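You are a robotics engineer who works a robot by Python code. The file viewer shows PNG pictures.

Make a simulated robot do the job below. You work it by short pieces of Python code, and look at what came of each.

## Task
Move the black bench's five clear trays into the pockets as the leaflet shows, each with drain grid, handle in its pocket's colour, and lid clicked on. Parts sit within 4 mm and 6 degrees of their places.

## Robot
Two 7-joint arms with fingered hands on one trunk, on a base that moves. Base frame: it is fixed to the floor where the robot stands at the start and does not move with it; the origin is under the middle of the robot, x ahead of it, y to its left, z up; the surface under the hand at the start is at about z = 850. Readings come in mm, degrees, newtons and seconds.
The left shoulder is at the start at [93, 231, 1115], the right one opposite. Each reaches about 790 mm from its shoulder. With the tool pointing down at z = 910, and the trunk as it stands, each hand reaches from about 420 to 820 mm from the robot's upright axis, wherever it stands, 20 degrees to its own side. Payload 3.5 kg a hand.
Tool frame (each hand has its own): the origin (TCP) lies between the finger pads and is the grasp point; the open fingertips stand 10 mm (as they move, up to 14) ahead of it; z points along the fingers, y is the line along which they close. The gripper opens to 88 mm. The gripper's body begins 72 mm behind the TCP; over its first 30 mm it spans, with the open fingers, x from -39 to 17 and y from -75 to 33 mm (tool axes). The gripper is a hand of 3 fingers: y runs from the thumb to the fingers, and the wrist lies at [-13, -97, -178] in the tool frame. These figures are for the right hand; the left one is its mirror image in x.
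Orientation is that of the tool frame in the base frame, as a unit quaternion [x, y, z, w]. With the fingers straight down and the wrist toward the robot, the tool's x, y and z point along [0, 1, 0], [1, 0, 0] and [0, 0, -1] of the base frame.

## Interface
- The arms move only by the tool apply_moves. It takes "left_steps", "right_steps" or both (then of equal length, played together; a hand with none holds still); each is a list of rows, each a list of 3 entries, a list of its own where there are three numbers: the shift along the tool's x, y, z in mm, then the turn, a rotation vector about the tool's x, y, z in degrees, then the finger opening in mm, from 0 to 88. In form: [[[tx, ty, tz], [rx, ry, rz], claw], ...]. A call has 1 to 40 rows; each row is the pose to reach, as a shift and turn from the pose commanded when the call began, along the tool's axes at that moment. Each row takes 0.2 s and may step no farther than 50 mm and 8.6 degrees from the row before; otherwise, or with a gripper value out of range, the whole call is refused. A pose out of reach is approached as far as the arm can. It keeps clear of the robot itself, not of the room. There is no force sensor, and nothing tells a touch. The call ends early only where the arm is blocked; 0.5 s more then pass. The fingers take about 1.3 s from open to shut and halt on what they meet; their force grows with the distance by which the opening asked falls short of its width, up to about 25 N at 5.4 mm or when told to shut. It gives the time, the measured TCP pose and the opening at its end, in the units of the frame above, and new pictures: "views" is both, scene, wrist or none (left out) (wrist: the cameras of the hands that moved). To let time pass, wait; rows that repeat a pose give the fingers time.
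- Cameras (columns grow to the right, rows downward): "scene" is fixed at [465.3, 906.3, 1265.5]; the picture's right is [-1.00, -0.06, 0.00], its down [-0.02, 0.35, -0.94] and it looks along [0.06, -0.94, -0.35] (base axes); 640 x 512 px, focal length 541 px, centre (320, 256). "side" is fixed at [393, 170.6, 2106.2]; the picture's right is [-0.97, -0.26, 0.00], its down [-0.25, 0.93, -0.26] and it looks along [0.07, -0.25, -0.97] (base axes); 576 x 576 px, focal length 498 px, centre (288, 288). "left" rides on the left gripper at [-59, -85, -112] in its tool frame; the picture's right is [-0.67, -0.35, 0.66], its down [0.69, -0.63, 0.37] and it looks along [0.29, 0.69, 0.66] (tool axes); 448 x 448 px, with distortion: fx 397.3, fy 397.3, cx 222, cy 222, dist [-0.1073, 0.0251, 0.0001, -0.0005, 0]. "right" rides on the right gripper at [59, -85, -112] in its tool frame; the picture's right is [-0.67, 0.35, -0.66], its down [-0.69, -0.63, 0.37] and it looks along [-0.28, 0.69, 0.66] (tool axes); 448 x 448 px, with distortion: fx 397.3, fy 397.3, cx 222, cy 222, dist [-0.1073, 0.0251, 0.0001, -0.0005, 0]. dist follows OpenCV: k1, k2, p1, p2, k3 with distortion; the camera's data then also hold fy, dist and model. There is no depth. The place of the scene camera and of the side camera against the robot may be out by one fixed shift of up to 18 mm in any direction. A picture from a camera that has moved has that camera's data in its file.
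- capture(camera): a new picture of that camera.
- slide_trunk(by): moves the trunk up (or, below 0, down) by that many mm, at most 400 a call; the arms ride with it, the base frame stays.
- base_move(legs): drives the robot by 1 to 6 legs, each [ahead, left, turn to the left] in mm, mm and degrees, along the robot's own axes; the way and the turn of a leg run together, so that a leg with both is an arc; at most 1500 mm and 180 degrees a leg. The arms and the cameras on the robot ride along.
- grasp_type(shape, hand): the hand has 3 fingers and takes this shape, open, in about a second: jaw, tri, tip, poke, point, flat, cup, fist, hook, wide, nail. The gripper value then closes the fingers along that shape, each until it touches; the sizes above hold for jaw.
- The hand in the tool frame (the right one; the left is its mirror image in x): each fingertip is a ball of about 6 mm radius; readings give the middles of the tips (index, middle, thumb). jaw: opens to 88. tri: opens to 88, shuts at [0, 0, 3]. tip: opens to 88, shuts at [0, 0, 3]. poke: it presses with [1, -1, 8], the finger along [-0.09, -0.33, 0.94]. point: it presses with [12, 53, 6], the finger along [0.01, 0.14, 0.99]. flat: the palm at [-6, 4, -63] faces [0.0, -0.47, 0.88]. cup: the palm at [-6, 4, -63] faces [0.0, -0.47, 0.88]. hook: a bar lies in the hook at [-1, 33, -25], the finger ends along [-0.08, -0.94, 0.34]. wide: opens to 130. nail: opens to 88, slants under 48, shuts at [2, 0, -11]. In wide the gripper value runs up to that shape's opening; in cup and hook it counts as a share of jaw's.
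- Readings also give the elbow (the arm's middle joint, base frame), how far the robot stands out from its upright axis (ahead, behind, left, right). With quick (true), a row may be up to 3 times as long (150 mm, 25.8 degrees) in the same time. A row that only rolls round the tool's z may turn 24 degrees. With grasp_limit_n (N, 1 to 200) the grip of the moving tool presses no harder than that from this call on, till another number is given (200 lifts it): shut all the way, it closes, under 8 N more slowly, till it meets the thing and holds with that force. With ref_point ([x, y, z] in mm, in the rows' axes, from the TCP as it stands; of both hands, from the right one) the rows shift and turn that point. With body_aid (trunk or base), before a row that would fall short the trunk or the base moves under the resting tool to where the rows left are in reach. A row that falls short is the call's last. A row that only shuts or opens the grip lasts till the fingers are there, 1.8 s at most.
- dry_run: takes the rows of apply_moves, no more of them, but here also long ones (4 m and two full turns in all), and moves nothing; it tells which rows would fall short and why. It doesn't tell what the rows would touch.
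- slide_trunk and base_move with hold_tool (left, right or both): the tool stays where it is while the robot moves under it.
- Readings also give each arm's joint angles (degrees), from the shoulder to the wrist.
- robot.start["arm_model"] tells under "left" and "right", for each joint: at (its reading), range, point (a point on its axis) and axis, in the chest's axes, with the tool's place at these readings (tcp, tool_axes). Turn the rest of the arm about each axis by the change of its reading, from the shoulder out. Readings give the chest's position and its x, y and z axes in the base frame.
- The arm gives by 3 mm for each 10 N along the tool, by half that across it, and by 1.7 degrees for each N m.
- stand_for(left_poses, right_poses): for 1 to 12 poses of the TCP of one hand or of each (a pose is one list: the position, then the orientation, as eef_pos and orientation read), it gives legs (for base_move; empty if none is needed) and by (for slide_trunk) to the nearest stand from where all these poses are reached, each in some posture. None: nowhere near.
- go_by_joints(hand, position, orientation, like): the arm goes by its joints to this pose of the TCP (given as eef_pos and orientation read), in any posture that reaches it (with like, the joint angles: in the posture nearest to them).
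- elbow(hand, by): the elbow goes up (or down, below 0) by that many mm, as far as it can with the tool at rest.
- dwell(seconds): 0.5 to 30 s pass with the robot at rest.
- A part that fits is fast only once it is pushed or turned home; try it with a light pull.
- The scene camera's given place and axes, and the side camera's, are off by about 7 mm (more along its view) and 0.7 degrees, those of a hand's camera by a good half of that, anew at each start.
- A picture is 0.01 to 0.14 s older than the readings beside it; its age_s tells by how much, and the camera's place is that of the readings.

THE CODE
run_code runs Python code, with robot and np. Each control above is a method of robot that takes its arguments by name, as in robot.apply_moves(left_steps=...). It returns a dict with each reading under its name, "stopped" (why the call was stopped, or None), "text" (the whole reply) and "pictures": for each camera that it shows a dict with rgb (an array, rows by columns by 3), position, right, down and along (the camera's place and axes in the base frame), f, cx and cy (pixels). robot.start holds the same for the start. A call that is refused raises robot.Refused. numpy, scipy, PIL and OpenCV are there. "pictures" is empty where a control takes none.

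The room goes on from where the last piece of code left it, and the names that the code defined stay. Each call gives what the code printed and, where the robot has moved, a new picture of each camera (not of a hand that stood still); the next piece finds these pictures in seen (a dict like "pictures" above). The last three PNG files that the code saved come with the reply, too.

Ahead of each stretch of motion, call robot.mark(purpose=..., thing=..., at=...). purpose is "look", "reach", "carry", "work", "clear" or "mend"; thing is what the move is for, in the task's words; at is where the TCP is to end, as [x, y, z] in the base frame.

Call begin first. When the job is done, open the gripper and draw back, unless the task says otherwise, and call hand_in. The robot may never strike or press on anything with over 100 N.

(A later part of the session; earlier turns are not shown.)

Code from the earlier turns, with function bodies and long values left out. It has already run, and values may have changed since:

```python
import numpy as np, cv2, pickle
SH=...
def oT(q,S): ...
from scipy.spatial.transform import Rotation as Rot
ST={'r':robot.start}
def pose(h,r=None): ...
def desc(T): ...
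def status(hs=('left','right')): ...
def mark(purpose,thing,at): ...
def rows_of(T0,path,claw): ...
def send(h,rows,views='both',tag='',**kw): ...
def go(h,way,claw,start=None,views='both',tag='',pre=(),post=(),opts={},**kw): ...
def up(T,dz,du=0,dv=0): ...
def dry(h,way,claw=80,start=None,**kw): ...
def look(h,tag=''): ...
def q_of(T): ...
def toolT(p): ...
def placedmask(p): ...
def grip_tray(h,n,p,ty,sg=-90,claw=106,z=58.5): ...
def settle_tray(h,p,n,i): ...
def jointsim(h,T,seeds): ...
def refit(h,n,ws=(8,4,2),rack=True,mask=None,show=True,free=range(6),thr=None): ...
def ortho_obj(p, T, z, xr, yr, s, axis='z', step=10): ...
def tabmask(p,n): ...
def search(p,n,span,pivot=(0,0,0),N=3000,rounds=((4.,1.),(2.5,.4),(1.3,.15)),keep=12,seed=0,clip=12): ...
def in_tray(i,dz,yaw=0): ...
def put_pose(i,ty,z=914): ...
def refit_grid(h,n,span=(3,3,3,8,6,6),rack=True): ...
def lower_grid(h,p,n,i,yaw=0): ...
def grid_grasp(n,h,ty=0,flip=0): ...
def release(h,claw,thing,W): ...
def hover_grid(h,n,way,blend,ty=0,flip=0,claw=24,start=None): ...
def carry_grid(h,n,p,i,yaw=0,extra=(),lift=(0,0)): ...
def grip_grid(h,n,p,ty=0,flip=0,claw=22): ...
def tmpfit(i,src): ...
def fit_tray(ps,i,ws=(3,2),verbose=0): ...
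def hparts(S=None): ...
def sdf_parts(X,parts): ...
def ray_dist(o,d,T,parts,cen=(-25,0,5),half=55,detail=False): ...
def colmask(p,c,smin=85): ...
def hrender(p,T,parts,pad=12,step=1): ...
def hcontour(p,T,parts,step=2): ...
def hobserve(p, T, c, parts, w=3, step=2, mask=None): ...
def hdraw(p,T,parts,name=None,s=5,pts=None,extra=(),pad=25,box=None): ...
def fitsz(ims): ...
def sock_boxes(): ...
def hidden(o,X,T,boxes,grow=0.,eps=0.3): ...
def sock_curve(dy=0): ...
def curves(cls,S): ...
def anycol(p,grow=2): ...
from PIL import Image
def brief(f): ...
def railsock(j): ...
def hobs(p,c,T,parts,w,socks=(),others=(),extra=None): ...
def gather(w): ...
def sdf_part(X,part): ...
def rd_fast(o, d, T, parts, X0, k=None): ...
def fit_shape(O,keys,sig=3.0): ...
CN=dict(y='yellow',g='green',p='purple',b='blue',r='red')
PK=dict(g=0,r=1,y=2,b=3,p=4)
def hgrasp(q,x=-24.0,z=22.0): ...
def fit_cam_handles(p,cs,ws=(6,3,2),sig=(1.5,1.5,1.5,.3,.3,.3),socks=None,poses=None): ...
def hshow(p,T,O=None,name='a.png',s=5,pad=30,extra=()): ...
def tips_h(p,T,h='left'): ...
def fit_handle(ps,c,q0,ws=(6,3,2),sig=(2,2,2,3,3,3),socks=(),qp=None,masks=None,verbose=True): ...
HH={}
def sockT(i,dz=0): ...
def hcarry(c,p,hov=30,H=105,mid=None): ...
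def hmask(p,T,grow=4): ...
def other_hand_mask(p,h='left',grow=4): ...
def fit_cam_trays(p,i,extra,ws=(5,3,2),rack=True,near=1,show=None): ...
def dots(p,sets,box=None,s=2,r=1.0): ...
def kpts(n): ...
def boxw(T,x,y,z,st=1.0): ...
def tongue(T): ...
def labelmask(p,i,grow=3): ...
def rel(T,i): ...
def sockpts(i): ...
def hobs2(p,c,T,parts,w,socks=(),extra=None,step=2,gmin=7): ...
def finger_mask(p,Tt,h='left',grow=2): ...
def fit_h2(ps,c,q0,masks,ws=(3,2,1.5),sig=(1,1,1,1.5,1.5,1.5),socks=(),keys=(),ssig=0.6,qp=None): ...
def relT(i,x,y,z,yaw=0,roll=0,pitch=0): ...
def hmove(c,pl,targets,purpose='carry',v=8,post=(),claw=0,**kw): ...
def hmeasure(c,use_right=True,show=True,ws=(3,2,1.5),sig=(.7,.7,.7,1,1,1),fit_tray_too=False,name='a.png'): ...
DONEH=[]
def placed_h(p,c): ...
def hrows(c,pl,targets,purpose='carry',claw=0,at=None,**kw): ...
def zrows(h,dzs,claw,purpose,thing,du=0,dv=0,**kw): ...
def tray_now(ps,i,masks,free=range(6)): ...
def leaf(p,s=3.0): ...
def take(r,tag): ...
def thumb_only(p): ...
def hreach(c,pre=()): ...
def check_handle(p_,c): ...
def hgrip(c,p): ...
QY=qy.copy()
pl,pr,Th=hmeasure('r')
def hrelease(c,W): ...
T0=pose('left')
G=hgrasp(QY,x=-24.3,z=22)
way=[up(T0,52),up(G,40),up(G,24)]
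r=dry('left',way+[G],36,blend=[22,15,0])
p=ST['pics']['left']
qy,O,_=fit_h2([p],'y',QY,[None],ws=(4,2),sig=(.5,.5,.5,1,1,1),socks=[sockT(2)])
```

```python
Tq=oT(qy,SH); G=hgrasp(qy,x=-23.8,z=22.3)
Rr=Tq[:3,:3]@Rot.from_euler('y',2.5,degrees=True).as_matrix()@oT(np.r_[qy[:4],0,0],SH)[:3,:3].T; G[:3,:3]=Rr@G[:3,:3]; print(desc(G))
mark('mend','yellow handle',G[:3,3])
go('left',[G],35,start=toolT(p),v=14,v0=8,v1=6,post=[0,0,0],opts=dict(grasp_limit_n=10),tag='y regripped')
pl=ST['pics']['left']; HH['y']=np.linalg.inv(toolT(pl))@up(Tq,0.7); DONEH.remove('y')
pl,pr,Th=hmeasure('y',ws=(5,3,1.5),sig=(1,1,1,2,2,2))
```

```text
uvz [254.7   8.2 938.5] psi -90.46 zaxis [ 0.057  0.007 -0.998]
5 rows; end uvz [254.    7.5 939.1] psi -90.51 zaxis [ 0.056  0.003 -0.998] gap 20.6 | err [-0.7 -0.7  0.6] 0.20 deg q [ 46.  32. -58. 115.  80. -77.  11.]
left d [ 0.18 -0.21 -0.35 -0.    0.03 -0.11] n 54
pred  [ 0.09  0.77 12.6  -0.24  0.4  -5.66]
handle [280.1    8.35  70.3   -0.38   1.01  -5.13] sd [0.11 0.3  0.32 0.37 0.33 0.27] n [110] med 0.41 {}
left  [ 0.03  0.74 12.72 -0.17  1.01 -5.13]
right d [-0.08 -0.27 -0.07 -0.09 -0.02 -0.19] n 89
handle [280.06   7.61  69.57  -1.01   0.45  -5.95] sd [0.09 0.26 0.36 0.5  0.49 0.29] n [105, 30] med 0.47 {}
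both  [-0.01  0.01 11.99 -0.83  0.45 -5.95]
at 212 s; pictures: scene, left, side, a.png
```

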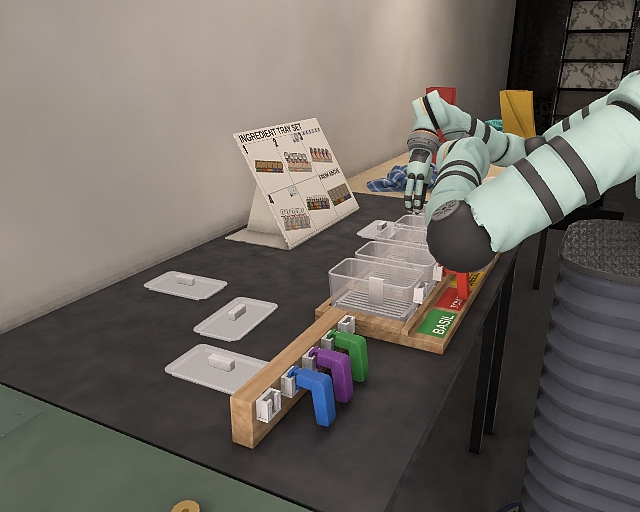

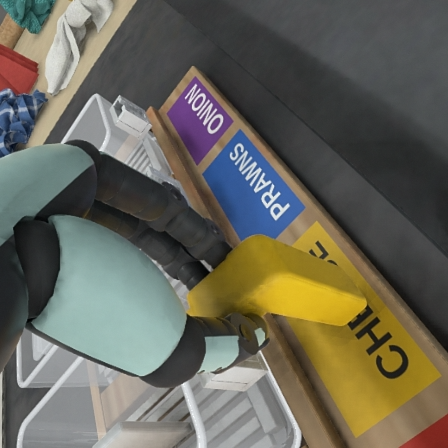

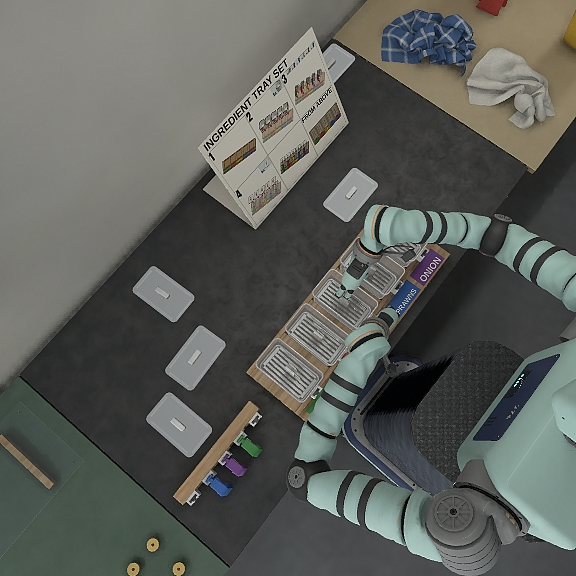

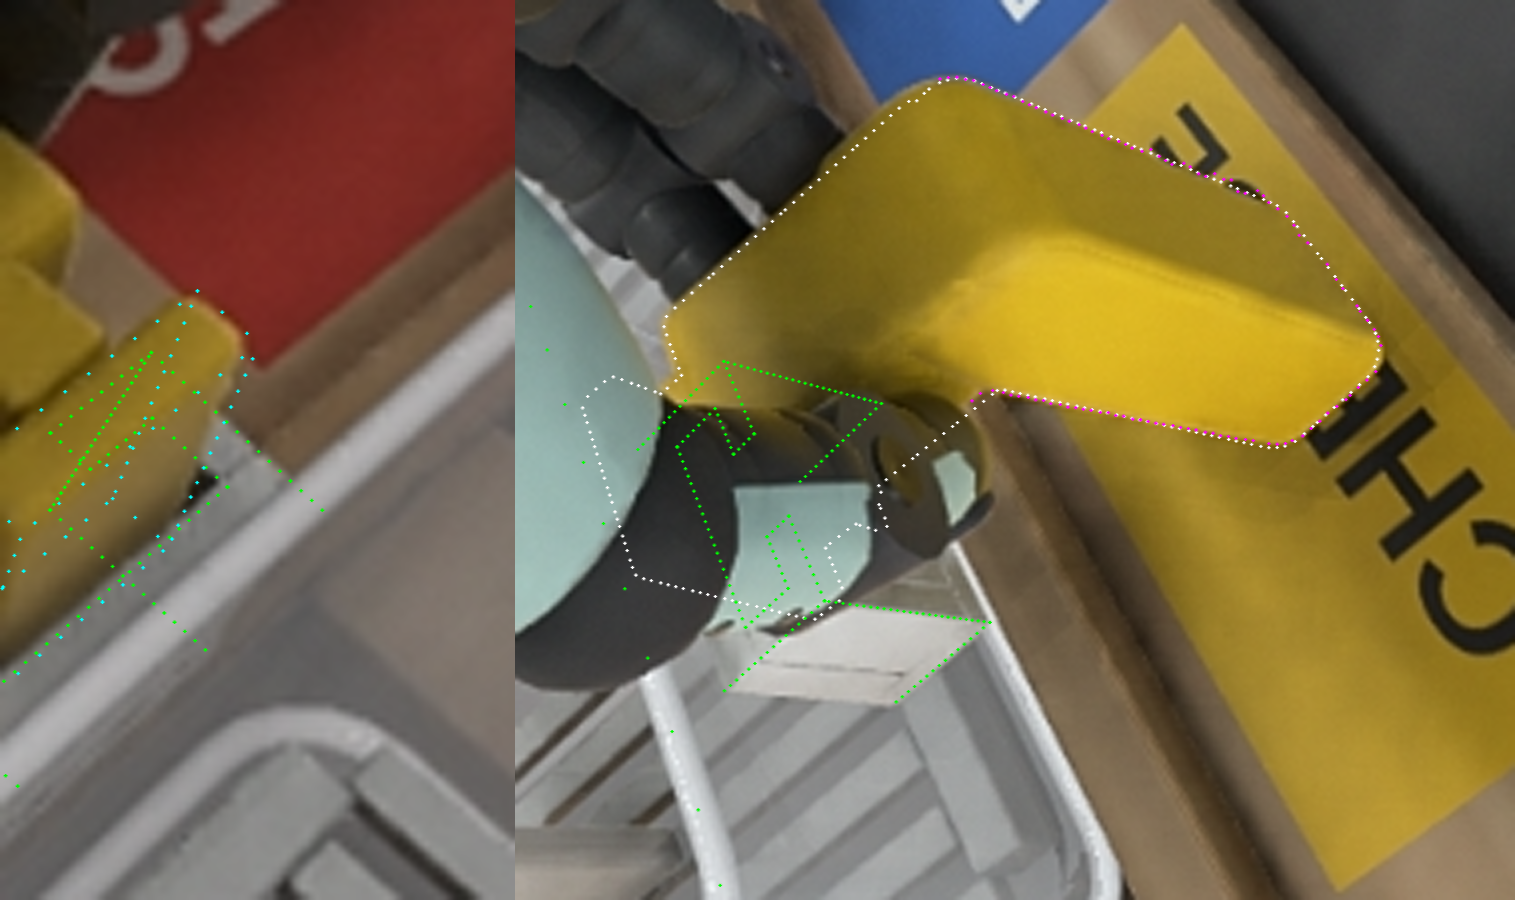

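```python
hrows('y',pl,[relT(2,-0.3,0.1,z,pitch=pt,roll=0.2,yaw=-.5) for z,pt in ((11.5,-1.8),(6.5,-1.0),(2,-1.0),(-1.3,-1.0))],purpose='mend')
pl,pr,Th=hmeasure('y'); tray_now([pr,pl],2,[hmask(pr,Th)|other_hand_mask(pr),hmask(pl,Th)])
```

```text
uvz [255.   9. 929.] psi -90.04 zaxis [-0.035  0.003 -0.999] gap 19.1 None
left d [-0.03 -0.3   0.27 -0.01 -0.   -0.04] n 47
pred  [-0.2   0.21 -0.6  -0.48  0.4  -0.78]
handle [280.47   7.54  58.29  -1.86   1.02  -0.82] sd [0.15 0.66 0.59 0.64 0.36 0.28] n [106] med 0.33 {}
left  [ 0.41 -0.07  0.71 -1.7   1.02 -0.82]
right d [-0.03 -0.06  0.09 -0.07 -0.03 -0.12] n 67
handle [280.51   7.79  58.44  -1.49   1.04  -1.17] sd [0.1  0.25 0.27 0.47 0.31 0.28] n [111, 6] med 0.39 {}
both  [ 0.45  0.18  0.86 -1.32  1.04 -1.17]
tray moved by [ 0.1   0.07 -0.26 -0.01 -0.01  0.08]
at 213 s; pictures: scene, left, side, a.png
```

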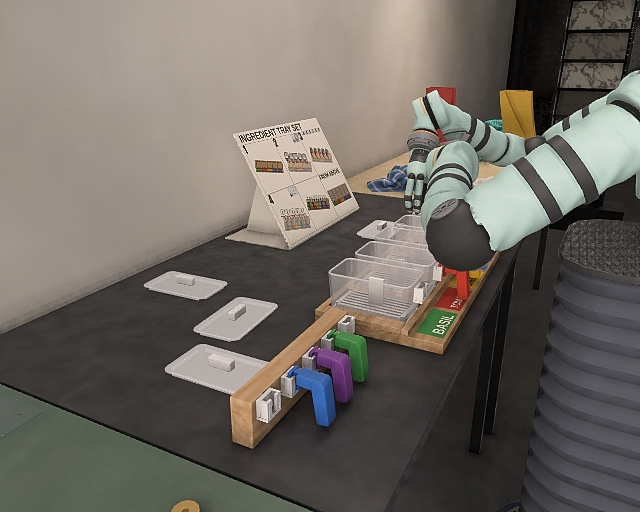

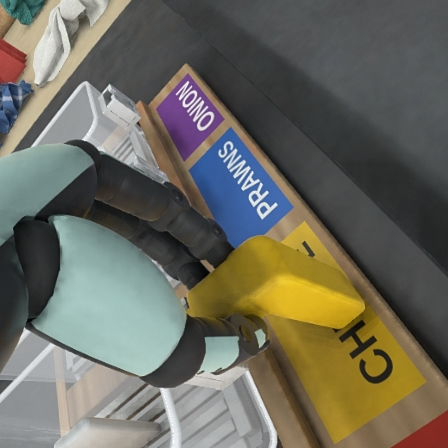

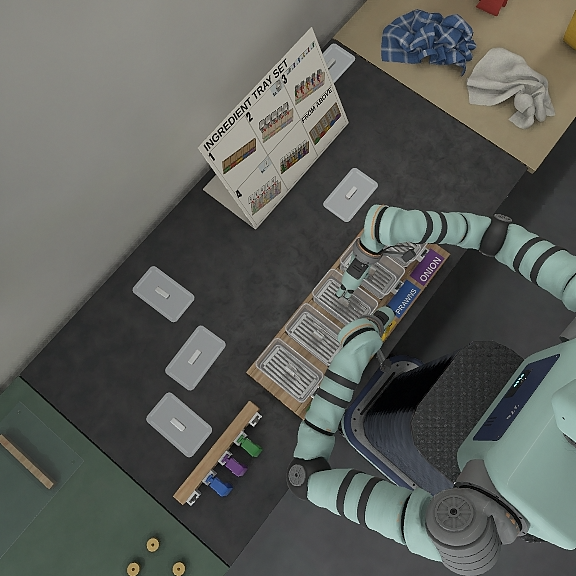

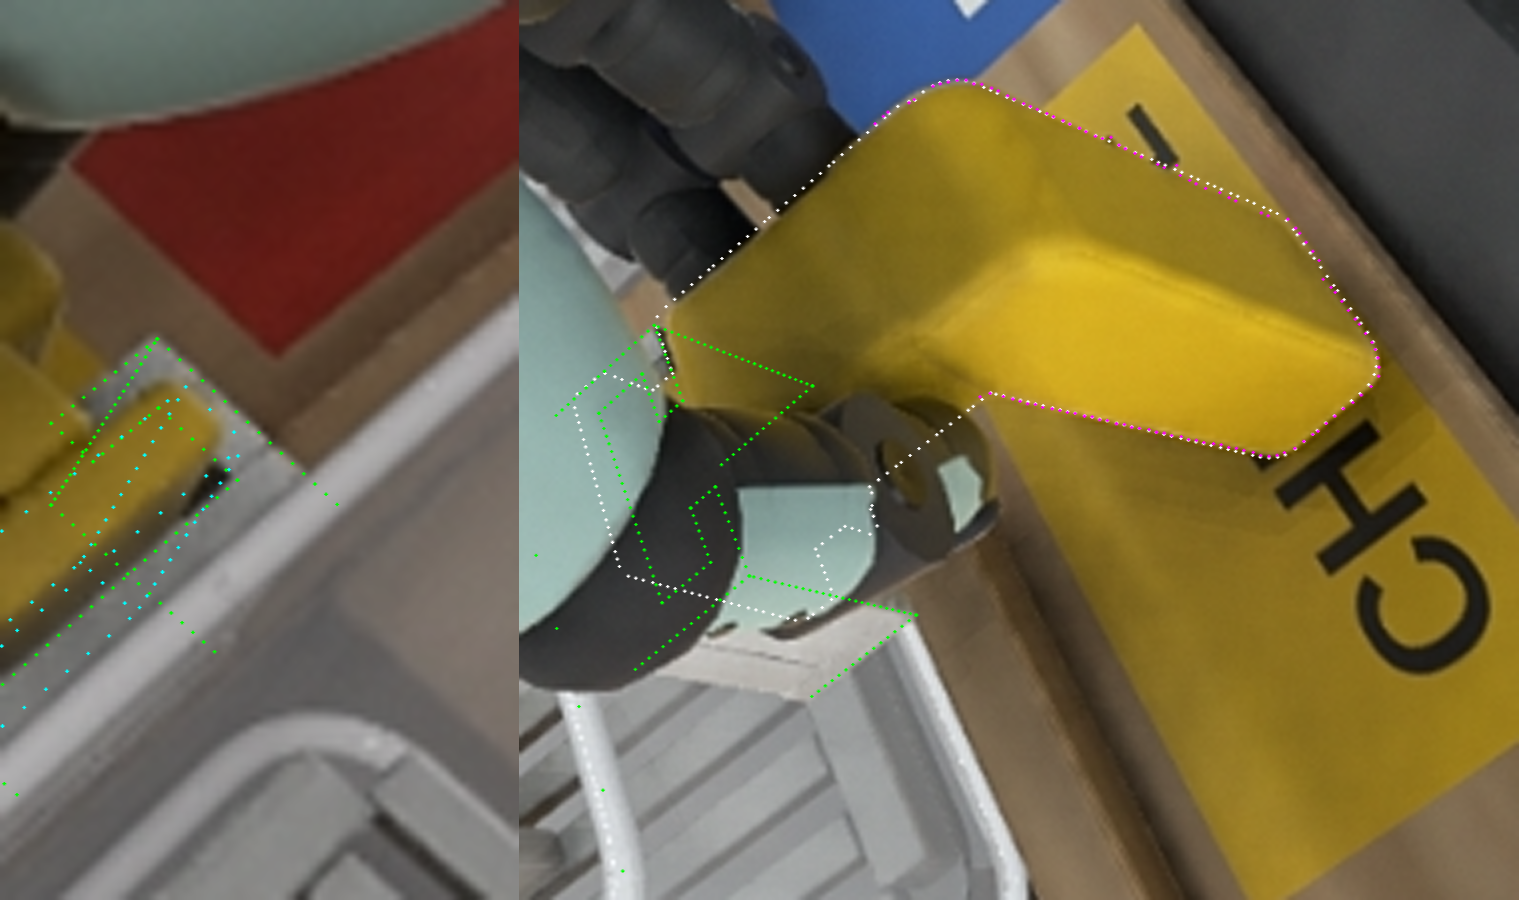

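```python
T0=pose('left'); hrelease('y',up(T0,50)); T0=pose('left')
p=hreach('g',pre=[up(T0,58)]); status()
pr=look('right'); fit_cam_trays(pr,1,hmask(pr,sockT(1))|hmask(pr,sockT(2)))
ims=[]
for c in 'ry':
    i=PK[c]; T=relT(i,0.3,0,0,pitch=-2.5)
    q,O,_=fit_h2([pr],c,q_of(T),[None],ws=(4,3,2),sig=(1,.4,2,1,.7,2),socks=[sockT(i)]); print(c,'seat',np.round(rel(oT(q,SH),i),2))
Image.fromarray(dots(pr,[(hcontour(pr,relT(i,.3,0,0,pitch=-2.5),hparts(),1)[0][::2],(255,255,255)) for i in (1,2)],box=(0,30,200,240),s=5)).save('b.png')
```

```text
gap after opening 34.8
dry 15 rows: every row is in reach
14 rows; end uvz [326.  420.8 934.3] psi -89.57 zaxis [ 0.003 -0.005 -1.   ] gap 35.0 | err [-2.9  0.2 -1.7] 0.41 deg q [ 21.  73. -26.  88. 138. -89. -58.]
cam d [ 0.28 -0.39  0.62 -0.01 -0.    0.05] n [139, 78] med 0.1
TCP in handle [-25.3  -0.3  46.6] tips [[-30.0, -24.2, 43.7], [-14.8, -22.9, 43.5], [-25.4, 23.6, 44.6]] gap 35.0
t 217.1 stand [-84.8  45.2  -2.9] chest [-68.8, 81.0, 1249.3] trunk [-325.0, 130.0]
left uvz [326.  420.8 934.3] psi -89.57 zaxis [ 0.003 -0.005 -1.   ] gap 35.0 q [20.9, 73.0, -26.2, 87.7, 138.1, -88.6, -58.0] elbow [  56.  555. 1168.]
right uvz [363.3  -3.6 997.1] psi 90.07 zaxis [-0.001 -0.004 -1.   ] gap 20.5 q [47.9, 24.4, -31.2, 93.5, 105.4, -104.8, -5.9] elbow [ 175. -281. 1073.]
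right d [ 0.38  0.01  0.32 -0.11 -0.1  -0.05] n 170
handle [278.07 120.36  57.27   2.07   0.56  -1.51] sd [0.23 0.71 0.63 0.57 0.47 0.23] n [193] med 0.35 {}
r seat [ 0.34  2.31 -0.31  2.64  0.56 -1.51]
handle [280.46   7.57  58.71   0.5   -0.06  -2.51] sd [0.57 0.39 0.79 1.15 0.69 1.35] n [39] med 0.25 {}
y seat [ 0.4  -0.04  1.13  0.65 -0.06 -2.51]
at 217 s; pictures: scene, left, side, a.png, b.png
```

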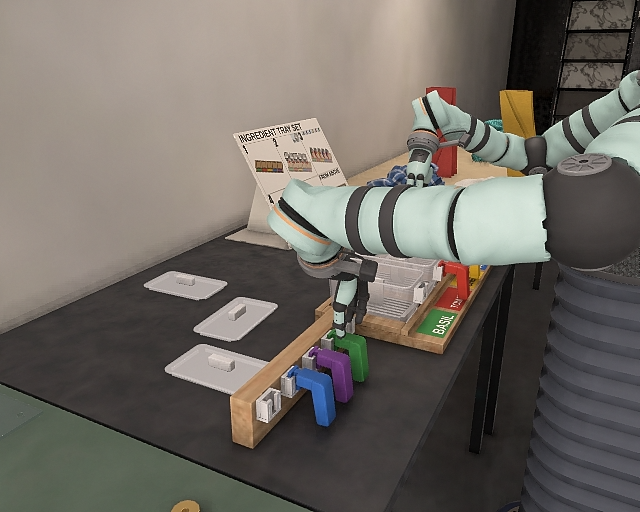

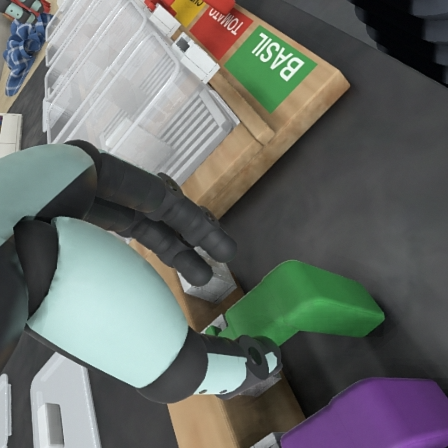

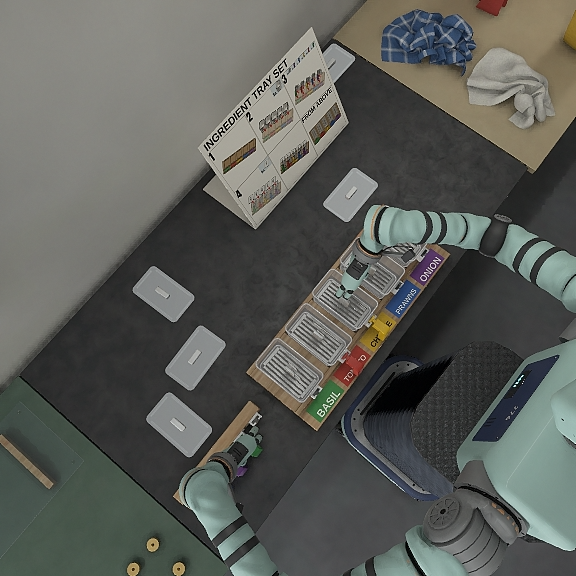

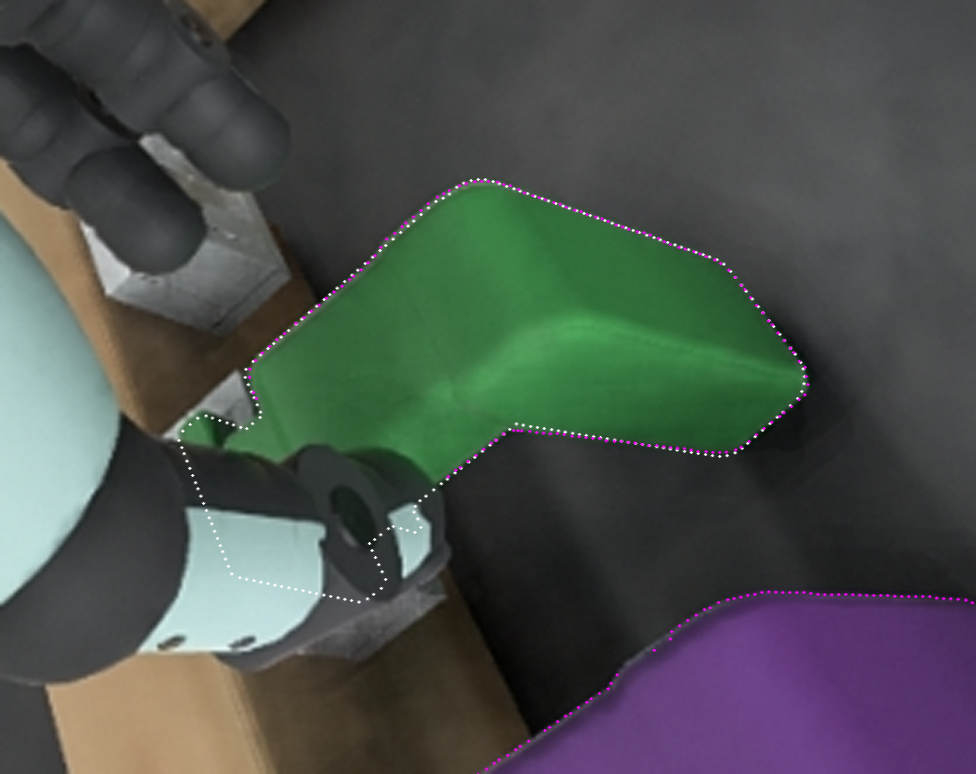

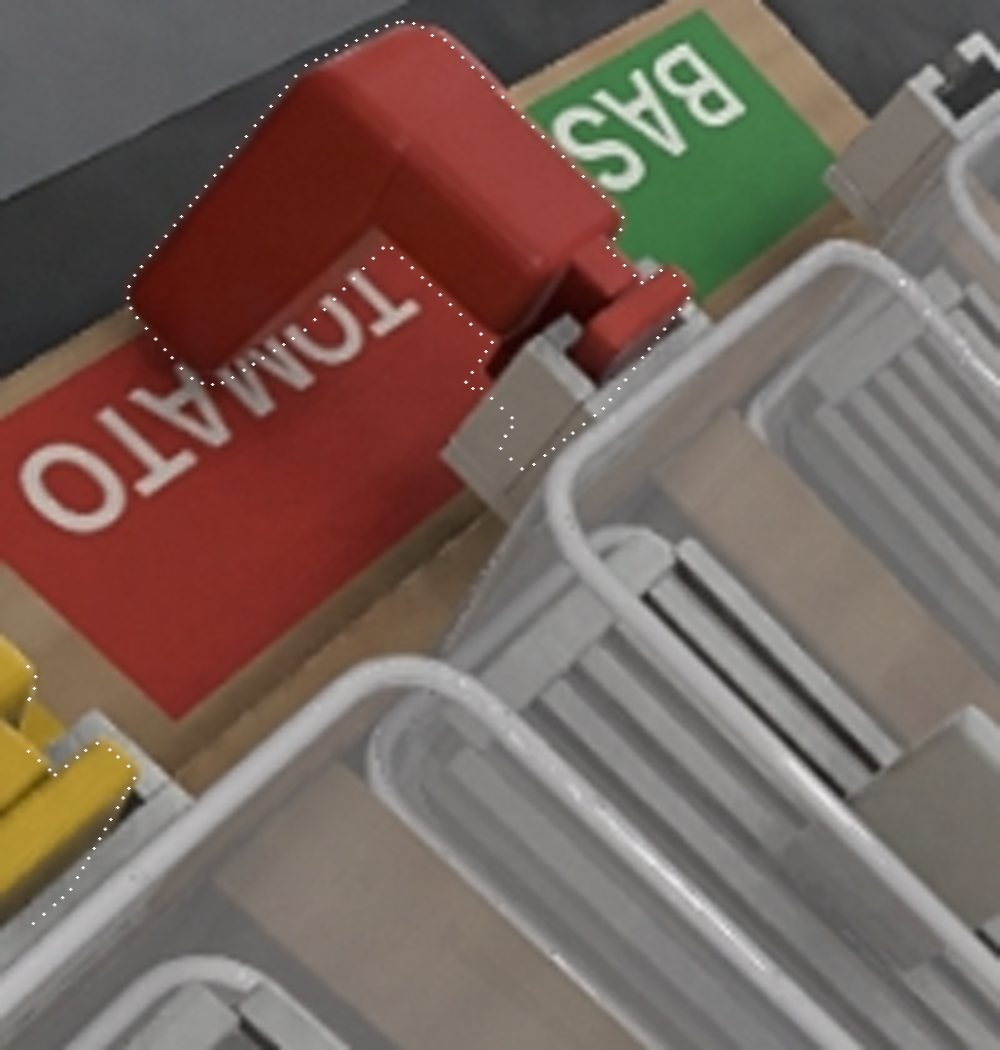

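```python
p=hgrip('g',p)
assert 14<ST['r']['left_finger_gap']<22
hcarry('g',p)
pl,pr,Th=hmeasure('g',ws=(4,2,1.5),name='b.png'); status()
```

```text
6 rows; end uvz [329.7 421.9 909.9] psi -89.46 zaxis [-0.003  0.003 -1.   ] gap 18.0 | err [ 0.5  1.3 -0.1] 0.40 deg q [ 22.  70. -28.  84. 135. -88. -60.]
cam d [-0.07 -0.61  0.31  0.31  0.12  0.48] n [98] med 0.1
handle [353.07 421.16  41.03  -0.7   -0.45  -1.99] sd [0.1  0.43 0.43 0.42 0.23 0.17] n [125] med 0.63
TCP in handle [-22.4  -0.8  21.6] tips [[-26.5, -14.2, 17.7], [-13.7, -15.6, 17.3], [-22.7, 15.3, 19.7]] gap 18.0
dry 12 rows: every row is in reach
uvz [257.3 227.  928.5] psi -89.59 zaxis [-0.034  0.012 -0.999]
12 rows; end uvz [258.4 228.1 958.4] psi -89.35 zaxis [-0.038  0.004 -0.999] gap 17.6 | err [ 1.1  1.2 -0.1] 0.56 deg q [ 28.  68. -38. 122. 113. -73. -20.]
left d [-0.6  -0.16  0.72 -0.04  0.12 -0.11] n 45
pred  [ 1.04  0.39 29.95  0.31 -0.33  0.3 ]
handle [281.38 227.84  87.94  -2.21   0.49  -1.14] sd [0.12 0.48 0.56 0.51 0.35 0.25] n [119] med 0.32 {}
left  [ 1.73  0.19 30.36 -1.88  0.49 -1.14]
right d [ 0.24  0.44  0.4  -0.02 -0.08 -0.03] n 145
handle [281.54 226.93  86.64  -2.6    0.7   -1.23] sd [0.07 0.38 0.19 0.53 0.3  0.19] n [120, 41] med 0.34 {}
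both  [ 1.9  -0.72 29.06 -2.27  0.7  -1.23]
t 222.2 stand [-84.8  45.2  -2.9] chest [-69.0, 80.5, 1249.3] trunk [-325.0, 130.0]
left uvz [258.4 228.1 958.4] psi -89.35 zaxis [-0.038  0.004 -0.999] gap 17.6 q [28.4, 67.6, -37.9, 122.1, 112.6, -73.2, -20.1] elbow [  85.  538. 1148.]
right uvz [363.3  -4.3 997.4] psi 90.07 zaxis [-0.001 -0.004 -1.   ] gap 20.5 q [47.9, 24.4, -31.2, 93.5, 105.4, -104.8, -5.8] elbow [ 175. -281. 1073.]
at 222 s; pictures: scene, left, side, a.png, b.png
```

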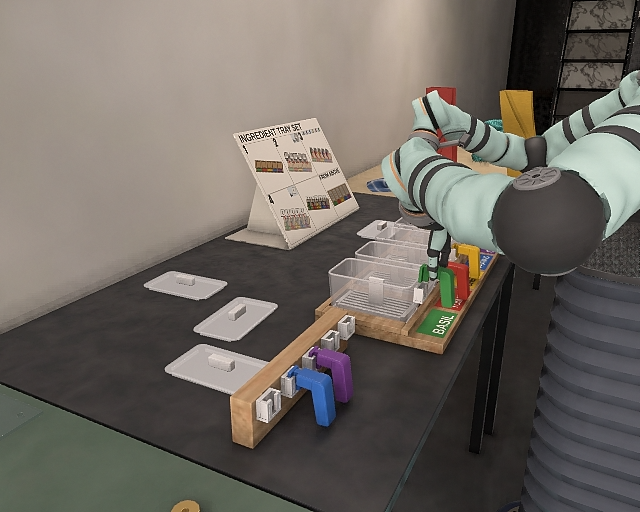

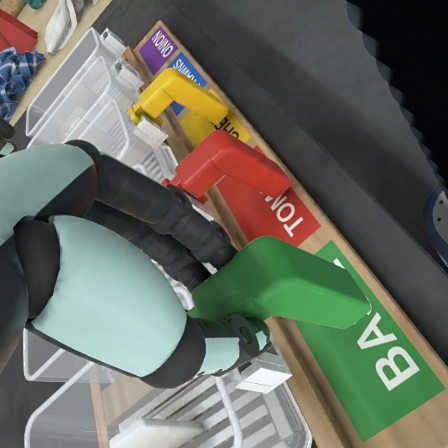

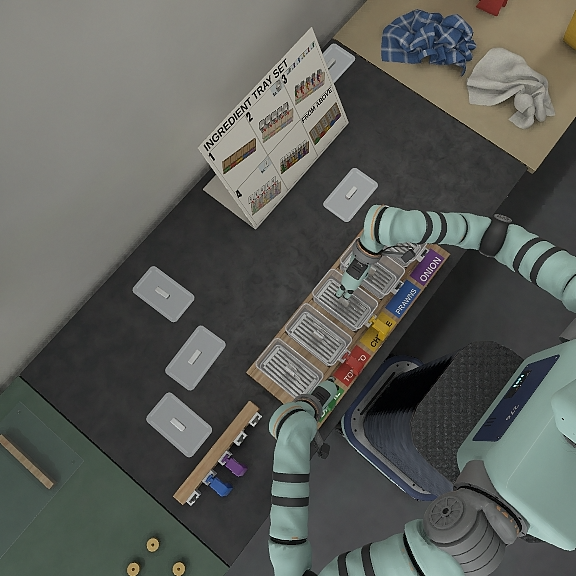

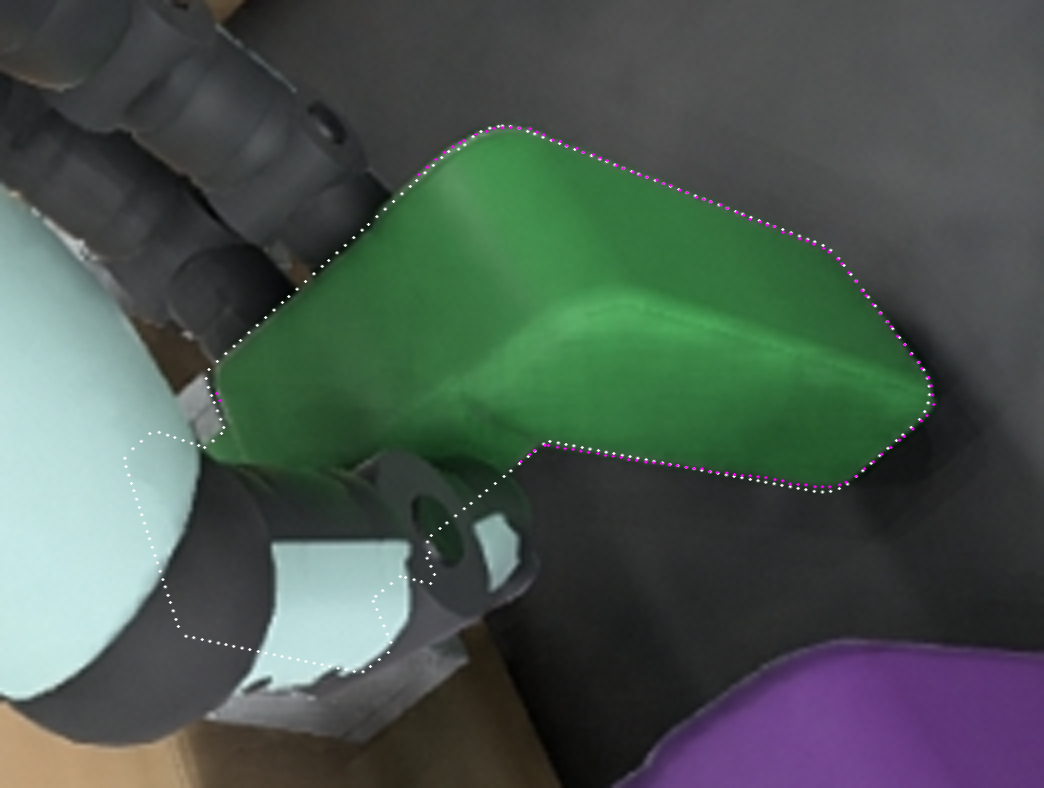

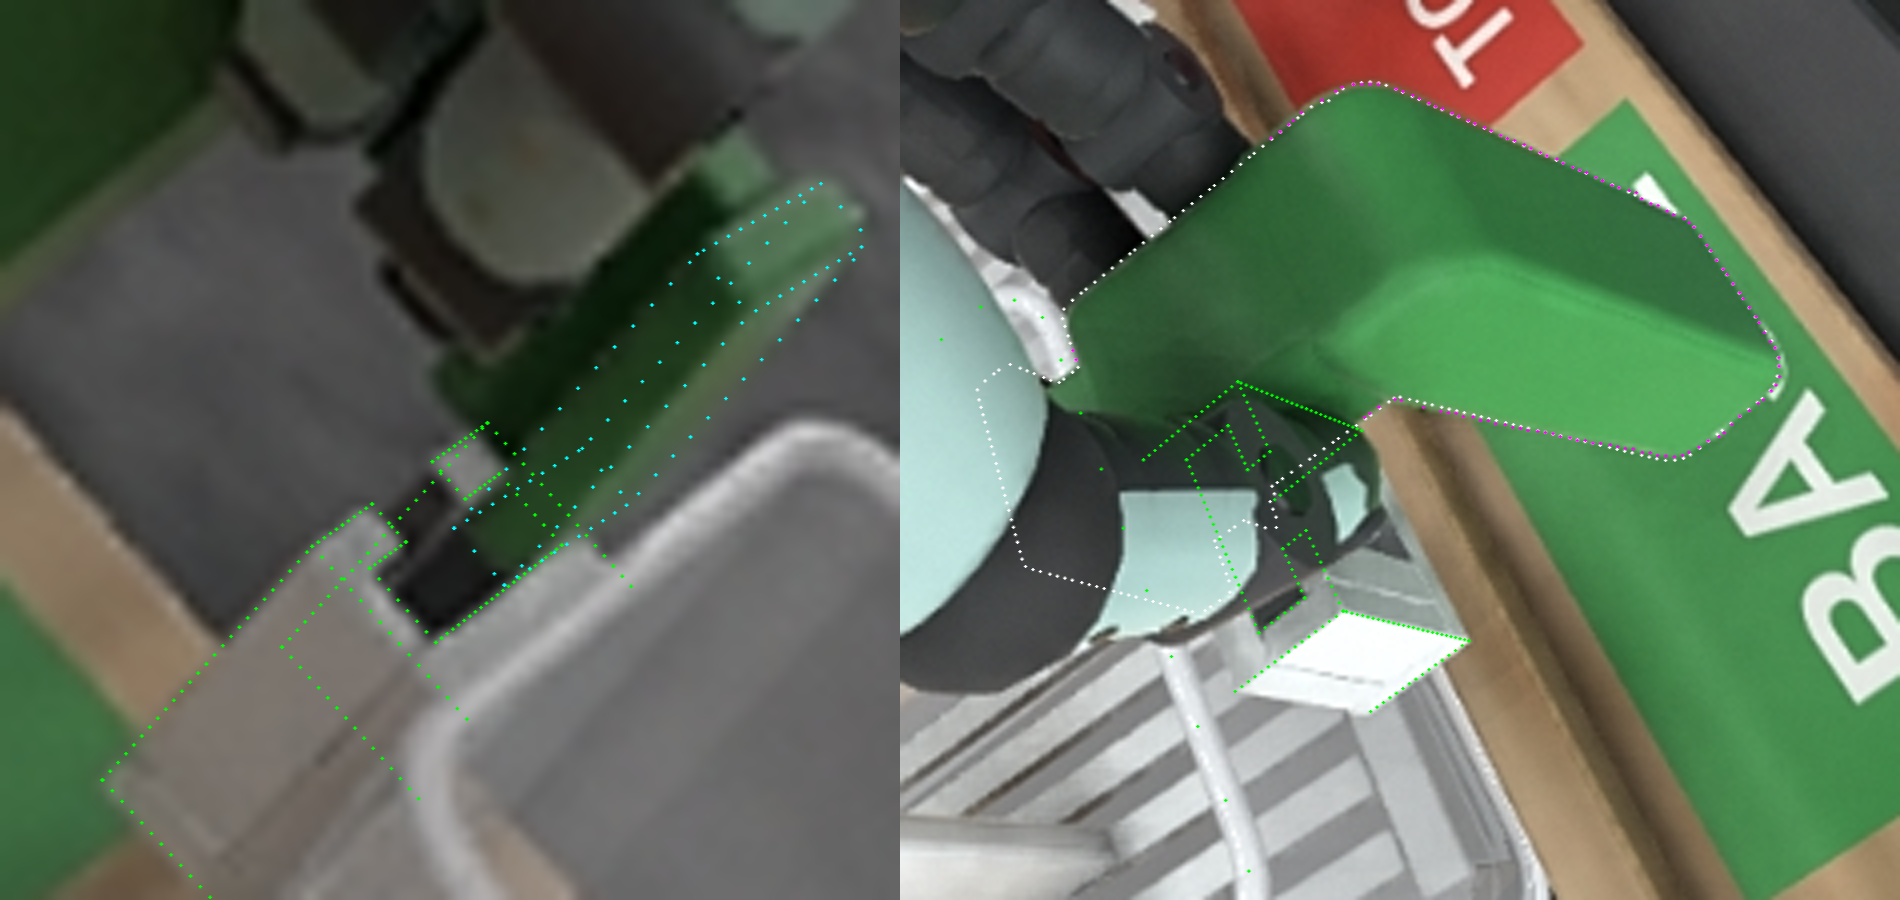

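```python
hrows('g',pl,[relT(0,0.15,-0.25,24.8,pitch=-1.0,roll=0.2,yaw=-0.4)],at=(sockT(0)@np.linalg.inv(HH['g']))[:3,3])
pl,pr,Th=hmeasure('g')
```

```text
uvz [256.9 227.8 955.2] psi -87.37 zaxis [-0.046  0.002 -0.999] gap 17.6 None
left d [-0.02 -0.17  0.41 -0.02  0.01 -0.12] n 36
pred  [-0.11  0.61 25.16 -0.24  0.47 -0.85]
handle [279.52 228.24  82.85  -0.69   0.42  -0.75] sd [0.09 0.3  0.33 0.38 0.28 0.21] n [119] med 0.27 {}
left  [-0.13  0.58 25.27 -0.36  0.42 -0.75]
right d [ 0.19  0.42  0.46 -0.02 -0.08 -0.04] n 127
handle [279.51 228.5   82.81  -0.26   0.49  -0.9 ] sd [0.08 0.35 0.21 0.46 0.29 0.2 ] n [115, 44] med 0.32 {}
both  [-0.15  0.84 25.23  0.07  0.49 -0.9 ]
at 223 s; pictures: scene, left, side, a.png
```

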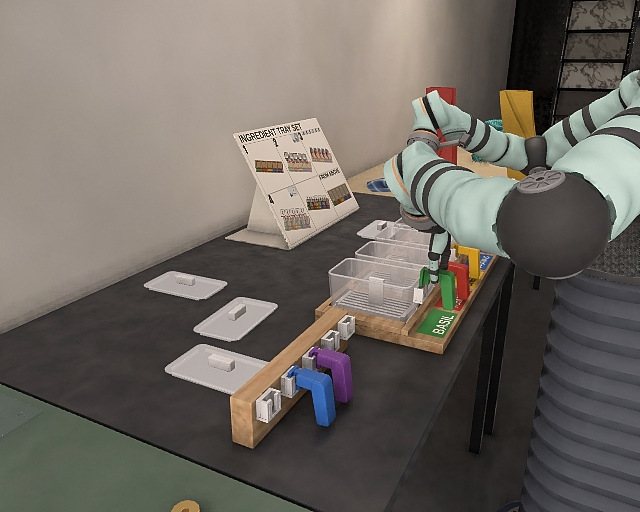

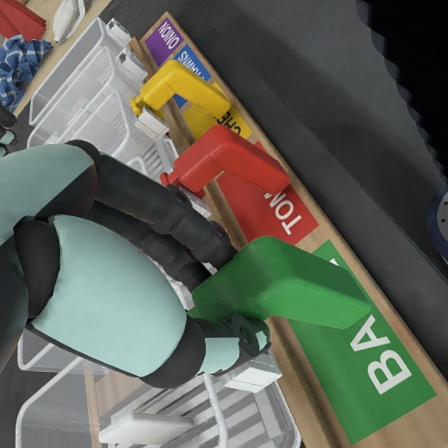

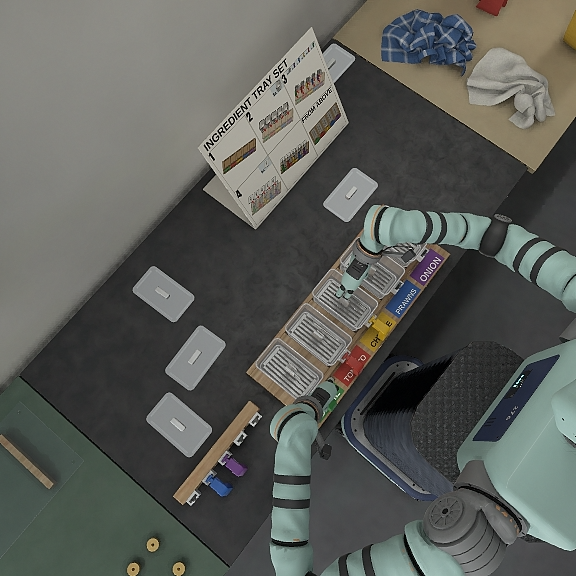

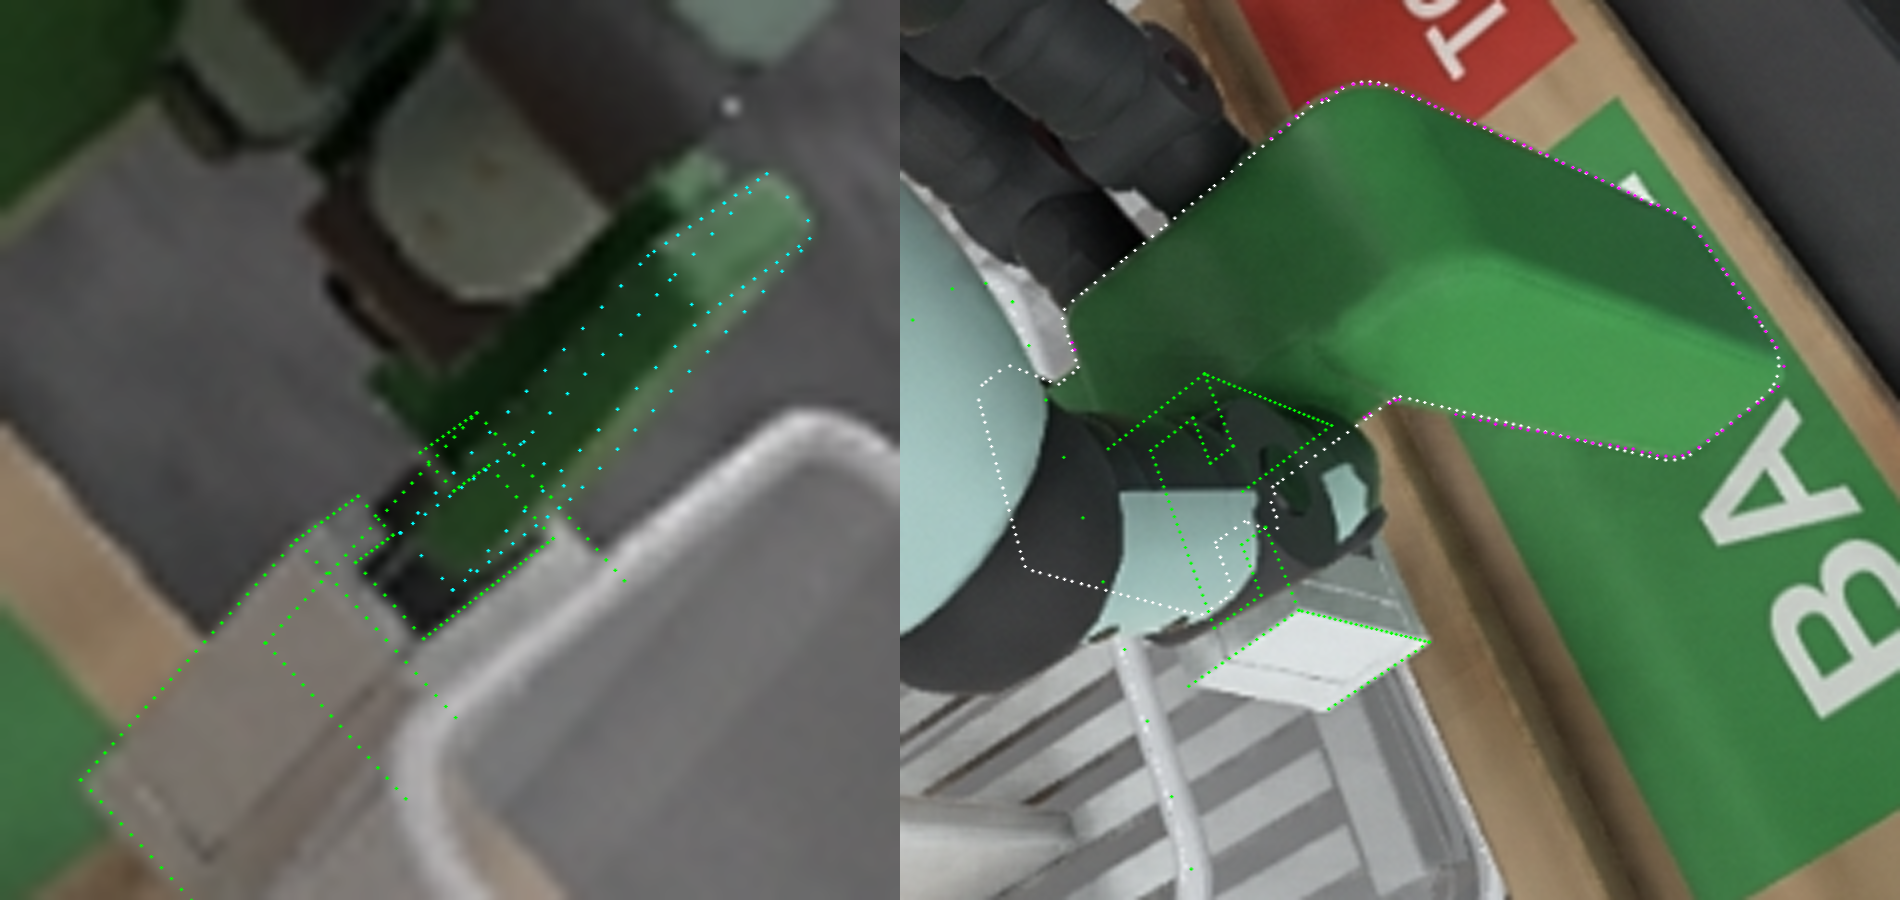

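```python
hrows('g',pl,[relT(0,0.0,0.05,z,pitch=-0.9,roll=0.3,yaw=-.1) for z in (24.2,21.7,18.5)])
pl,pr,Th=hmeasure('g')
```

```text
uvz [257.1 228.3 948.7] psi -87.36 zaxis [-0.041 -0.008 -0.999] gap 16.7 None
left d [-0.2  -0.67  0.8  -0.01 -0.04 -0.05] n 26
pred  [ 0.18 -0.36 18.66  0.03 -0.02 -1.14]
handle [279.38 227.66  76.3   -0.38  -0.01   0.26] sd [0.1  0.43 0.35 0.49 0.28 0.25] n [118] med 0.41 {}
left  [-0.27  0.01 18.72 -0.06 -0.01  0.26]
right d [ 0.23  0.36  0.55 -0.03 -0.08 -0.05] n 119
handle [279.49 227.73  75.62   0.31   0.39  -0.03] sd [0.09 0.47 0.27 0.62 0.33 0.26] n [115, 49] med 0.48 {}
both  [-0.16  0.07 18.04  0.64  0.39 -0.03]
at 224 s; pictures: scene, left, side, a.png
```

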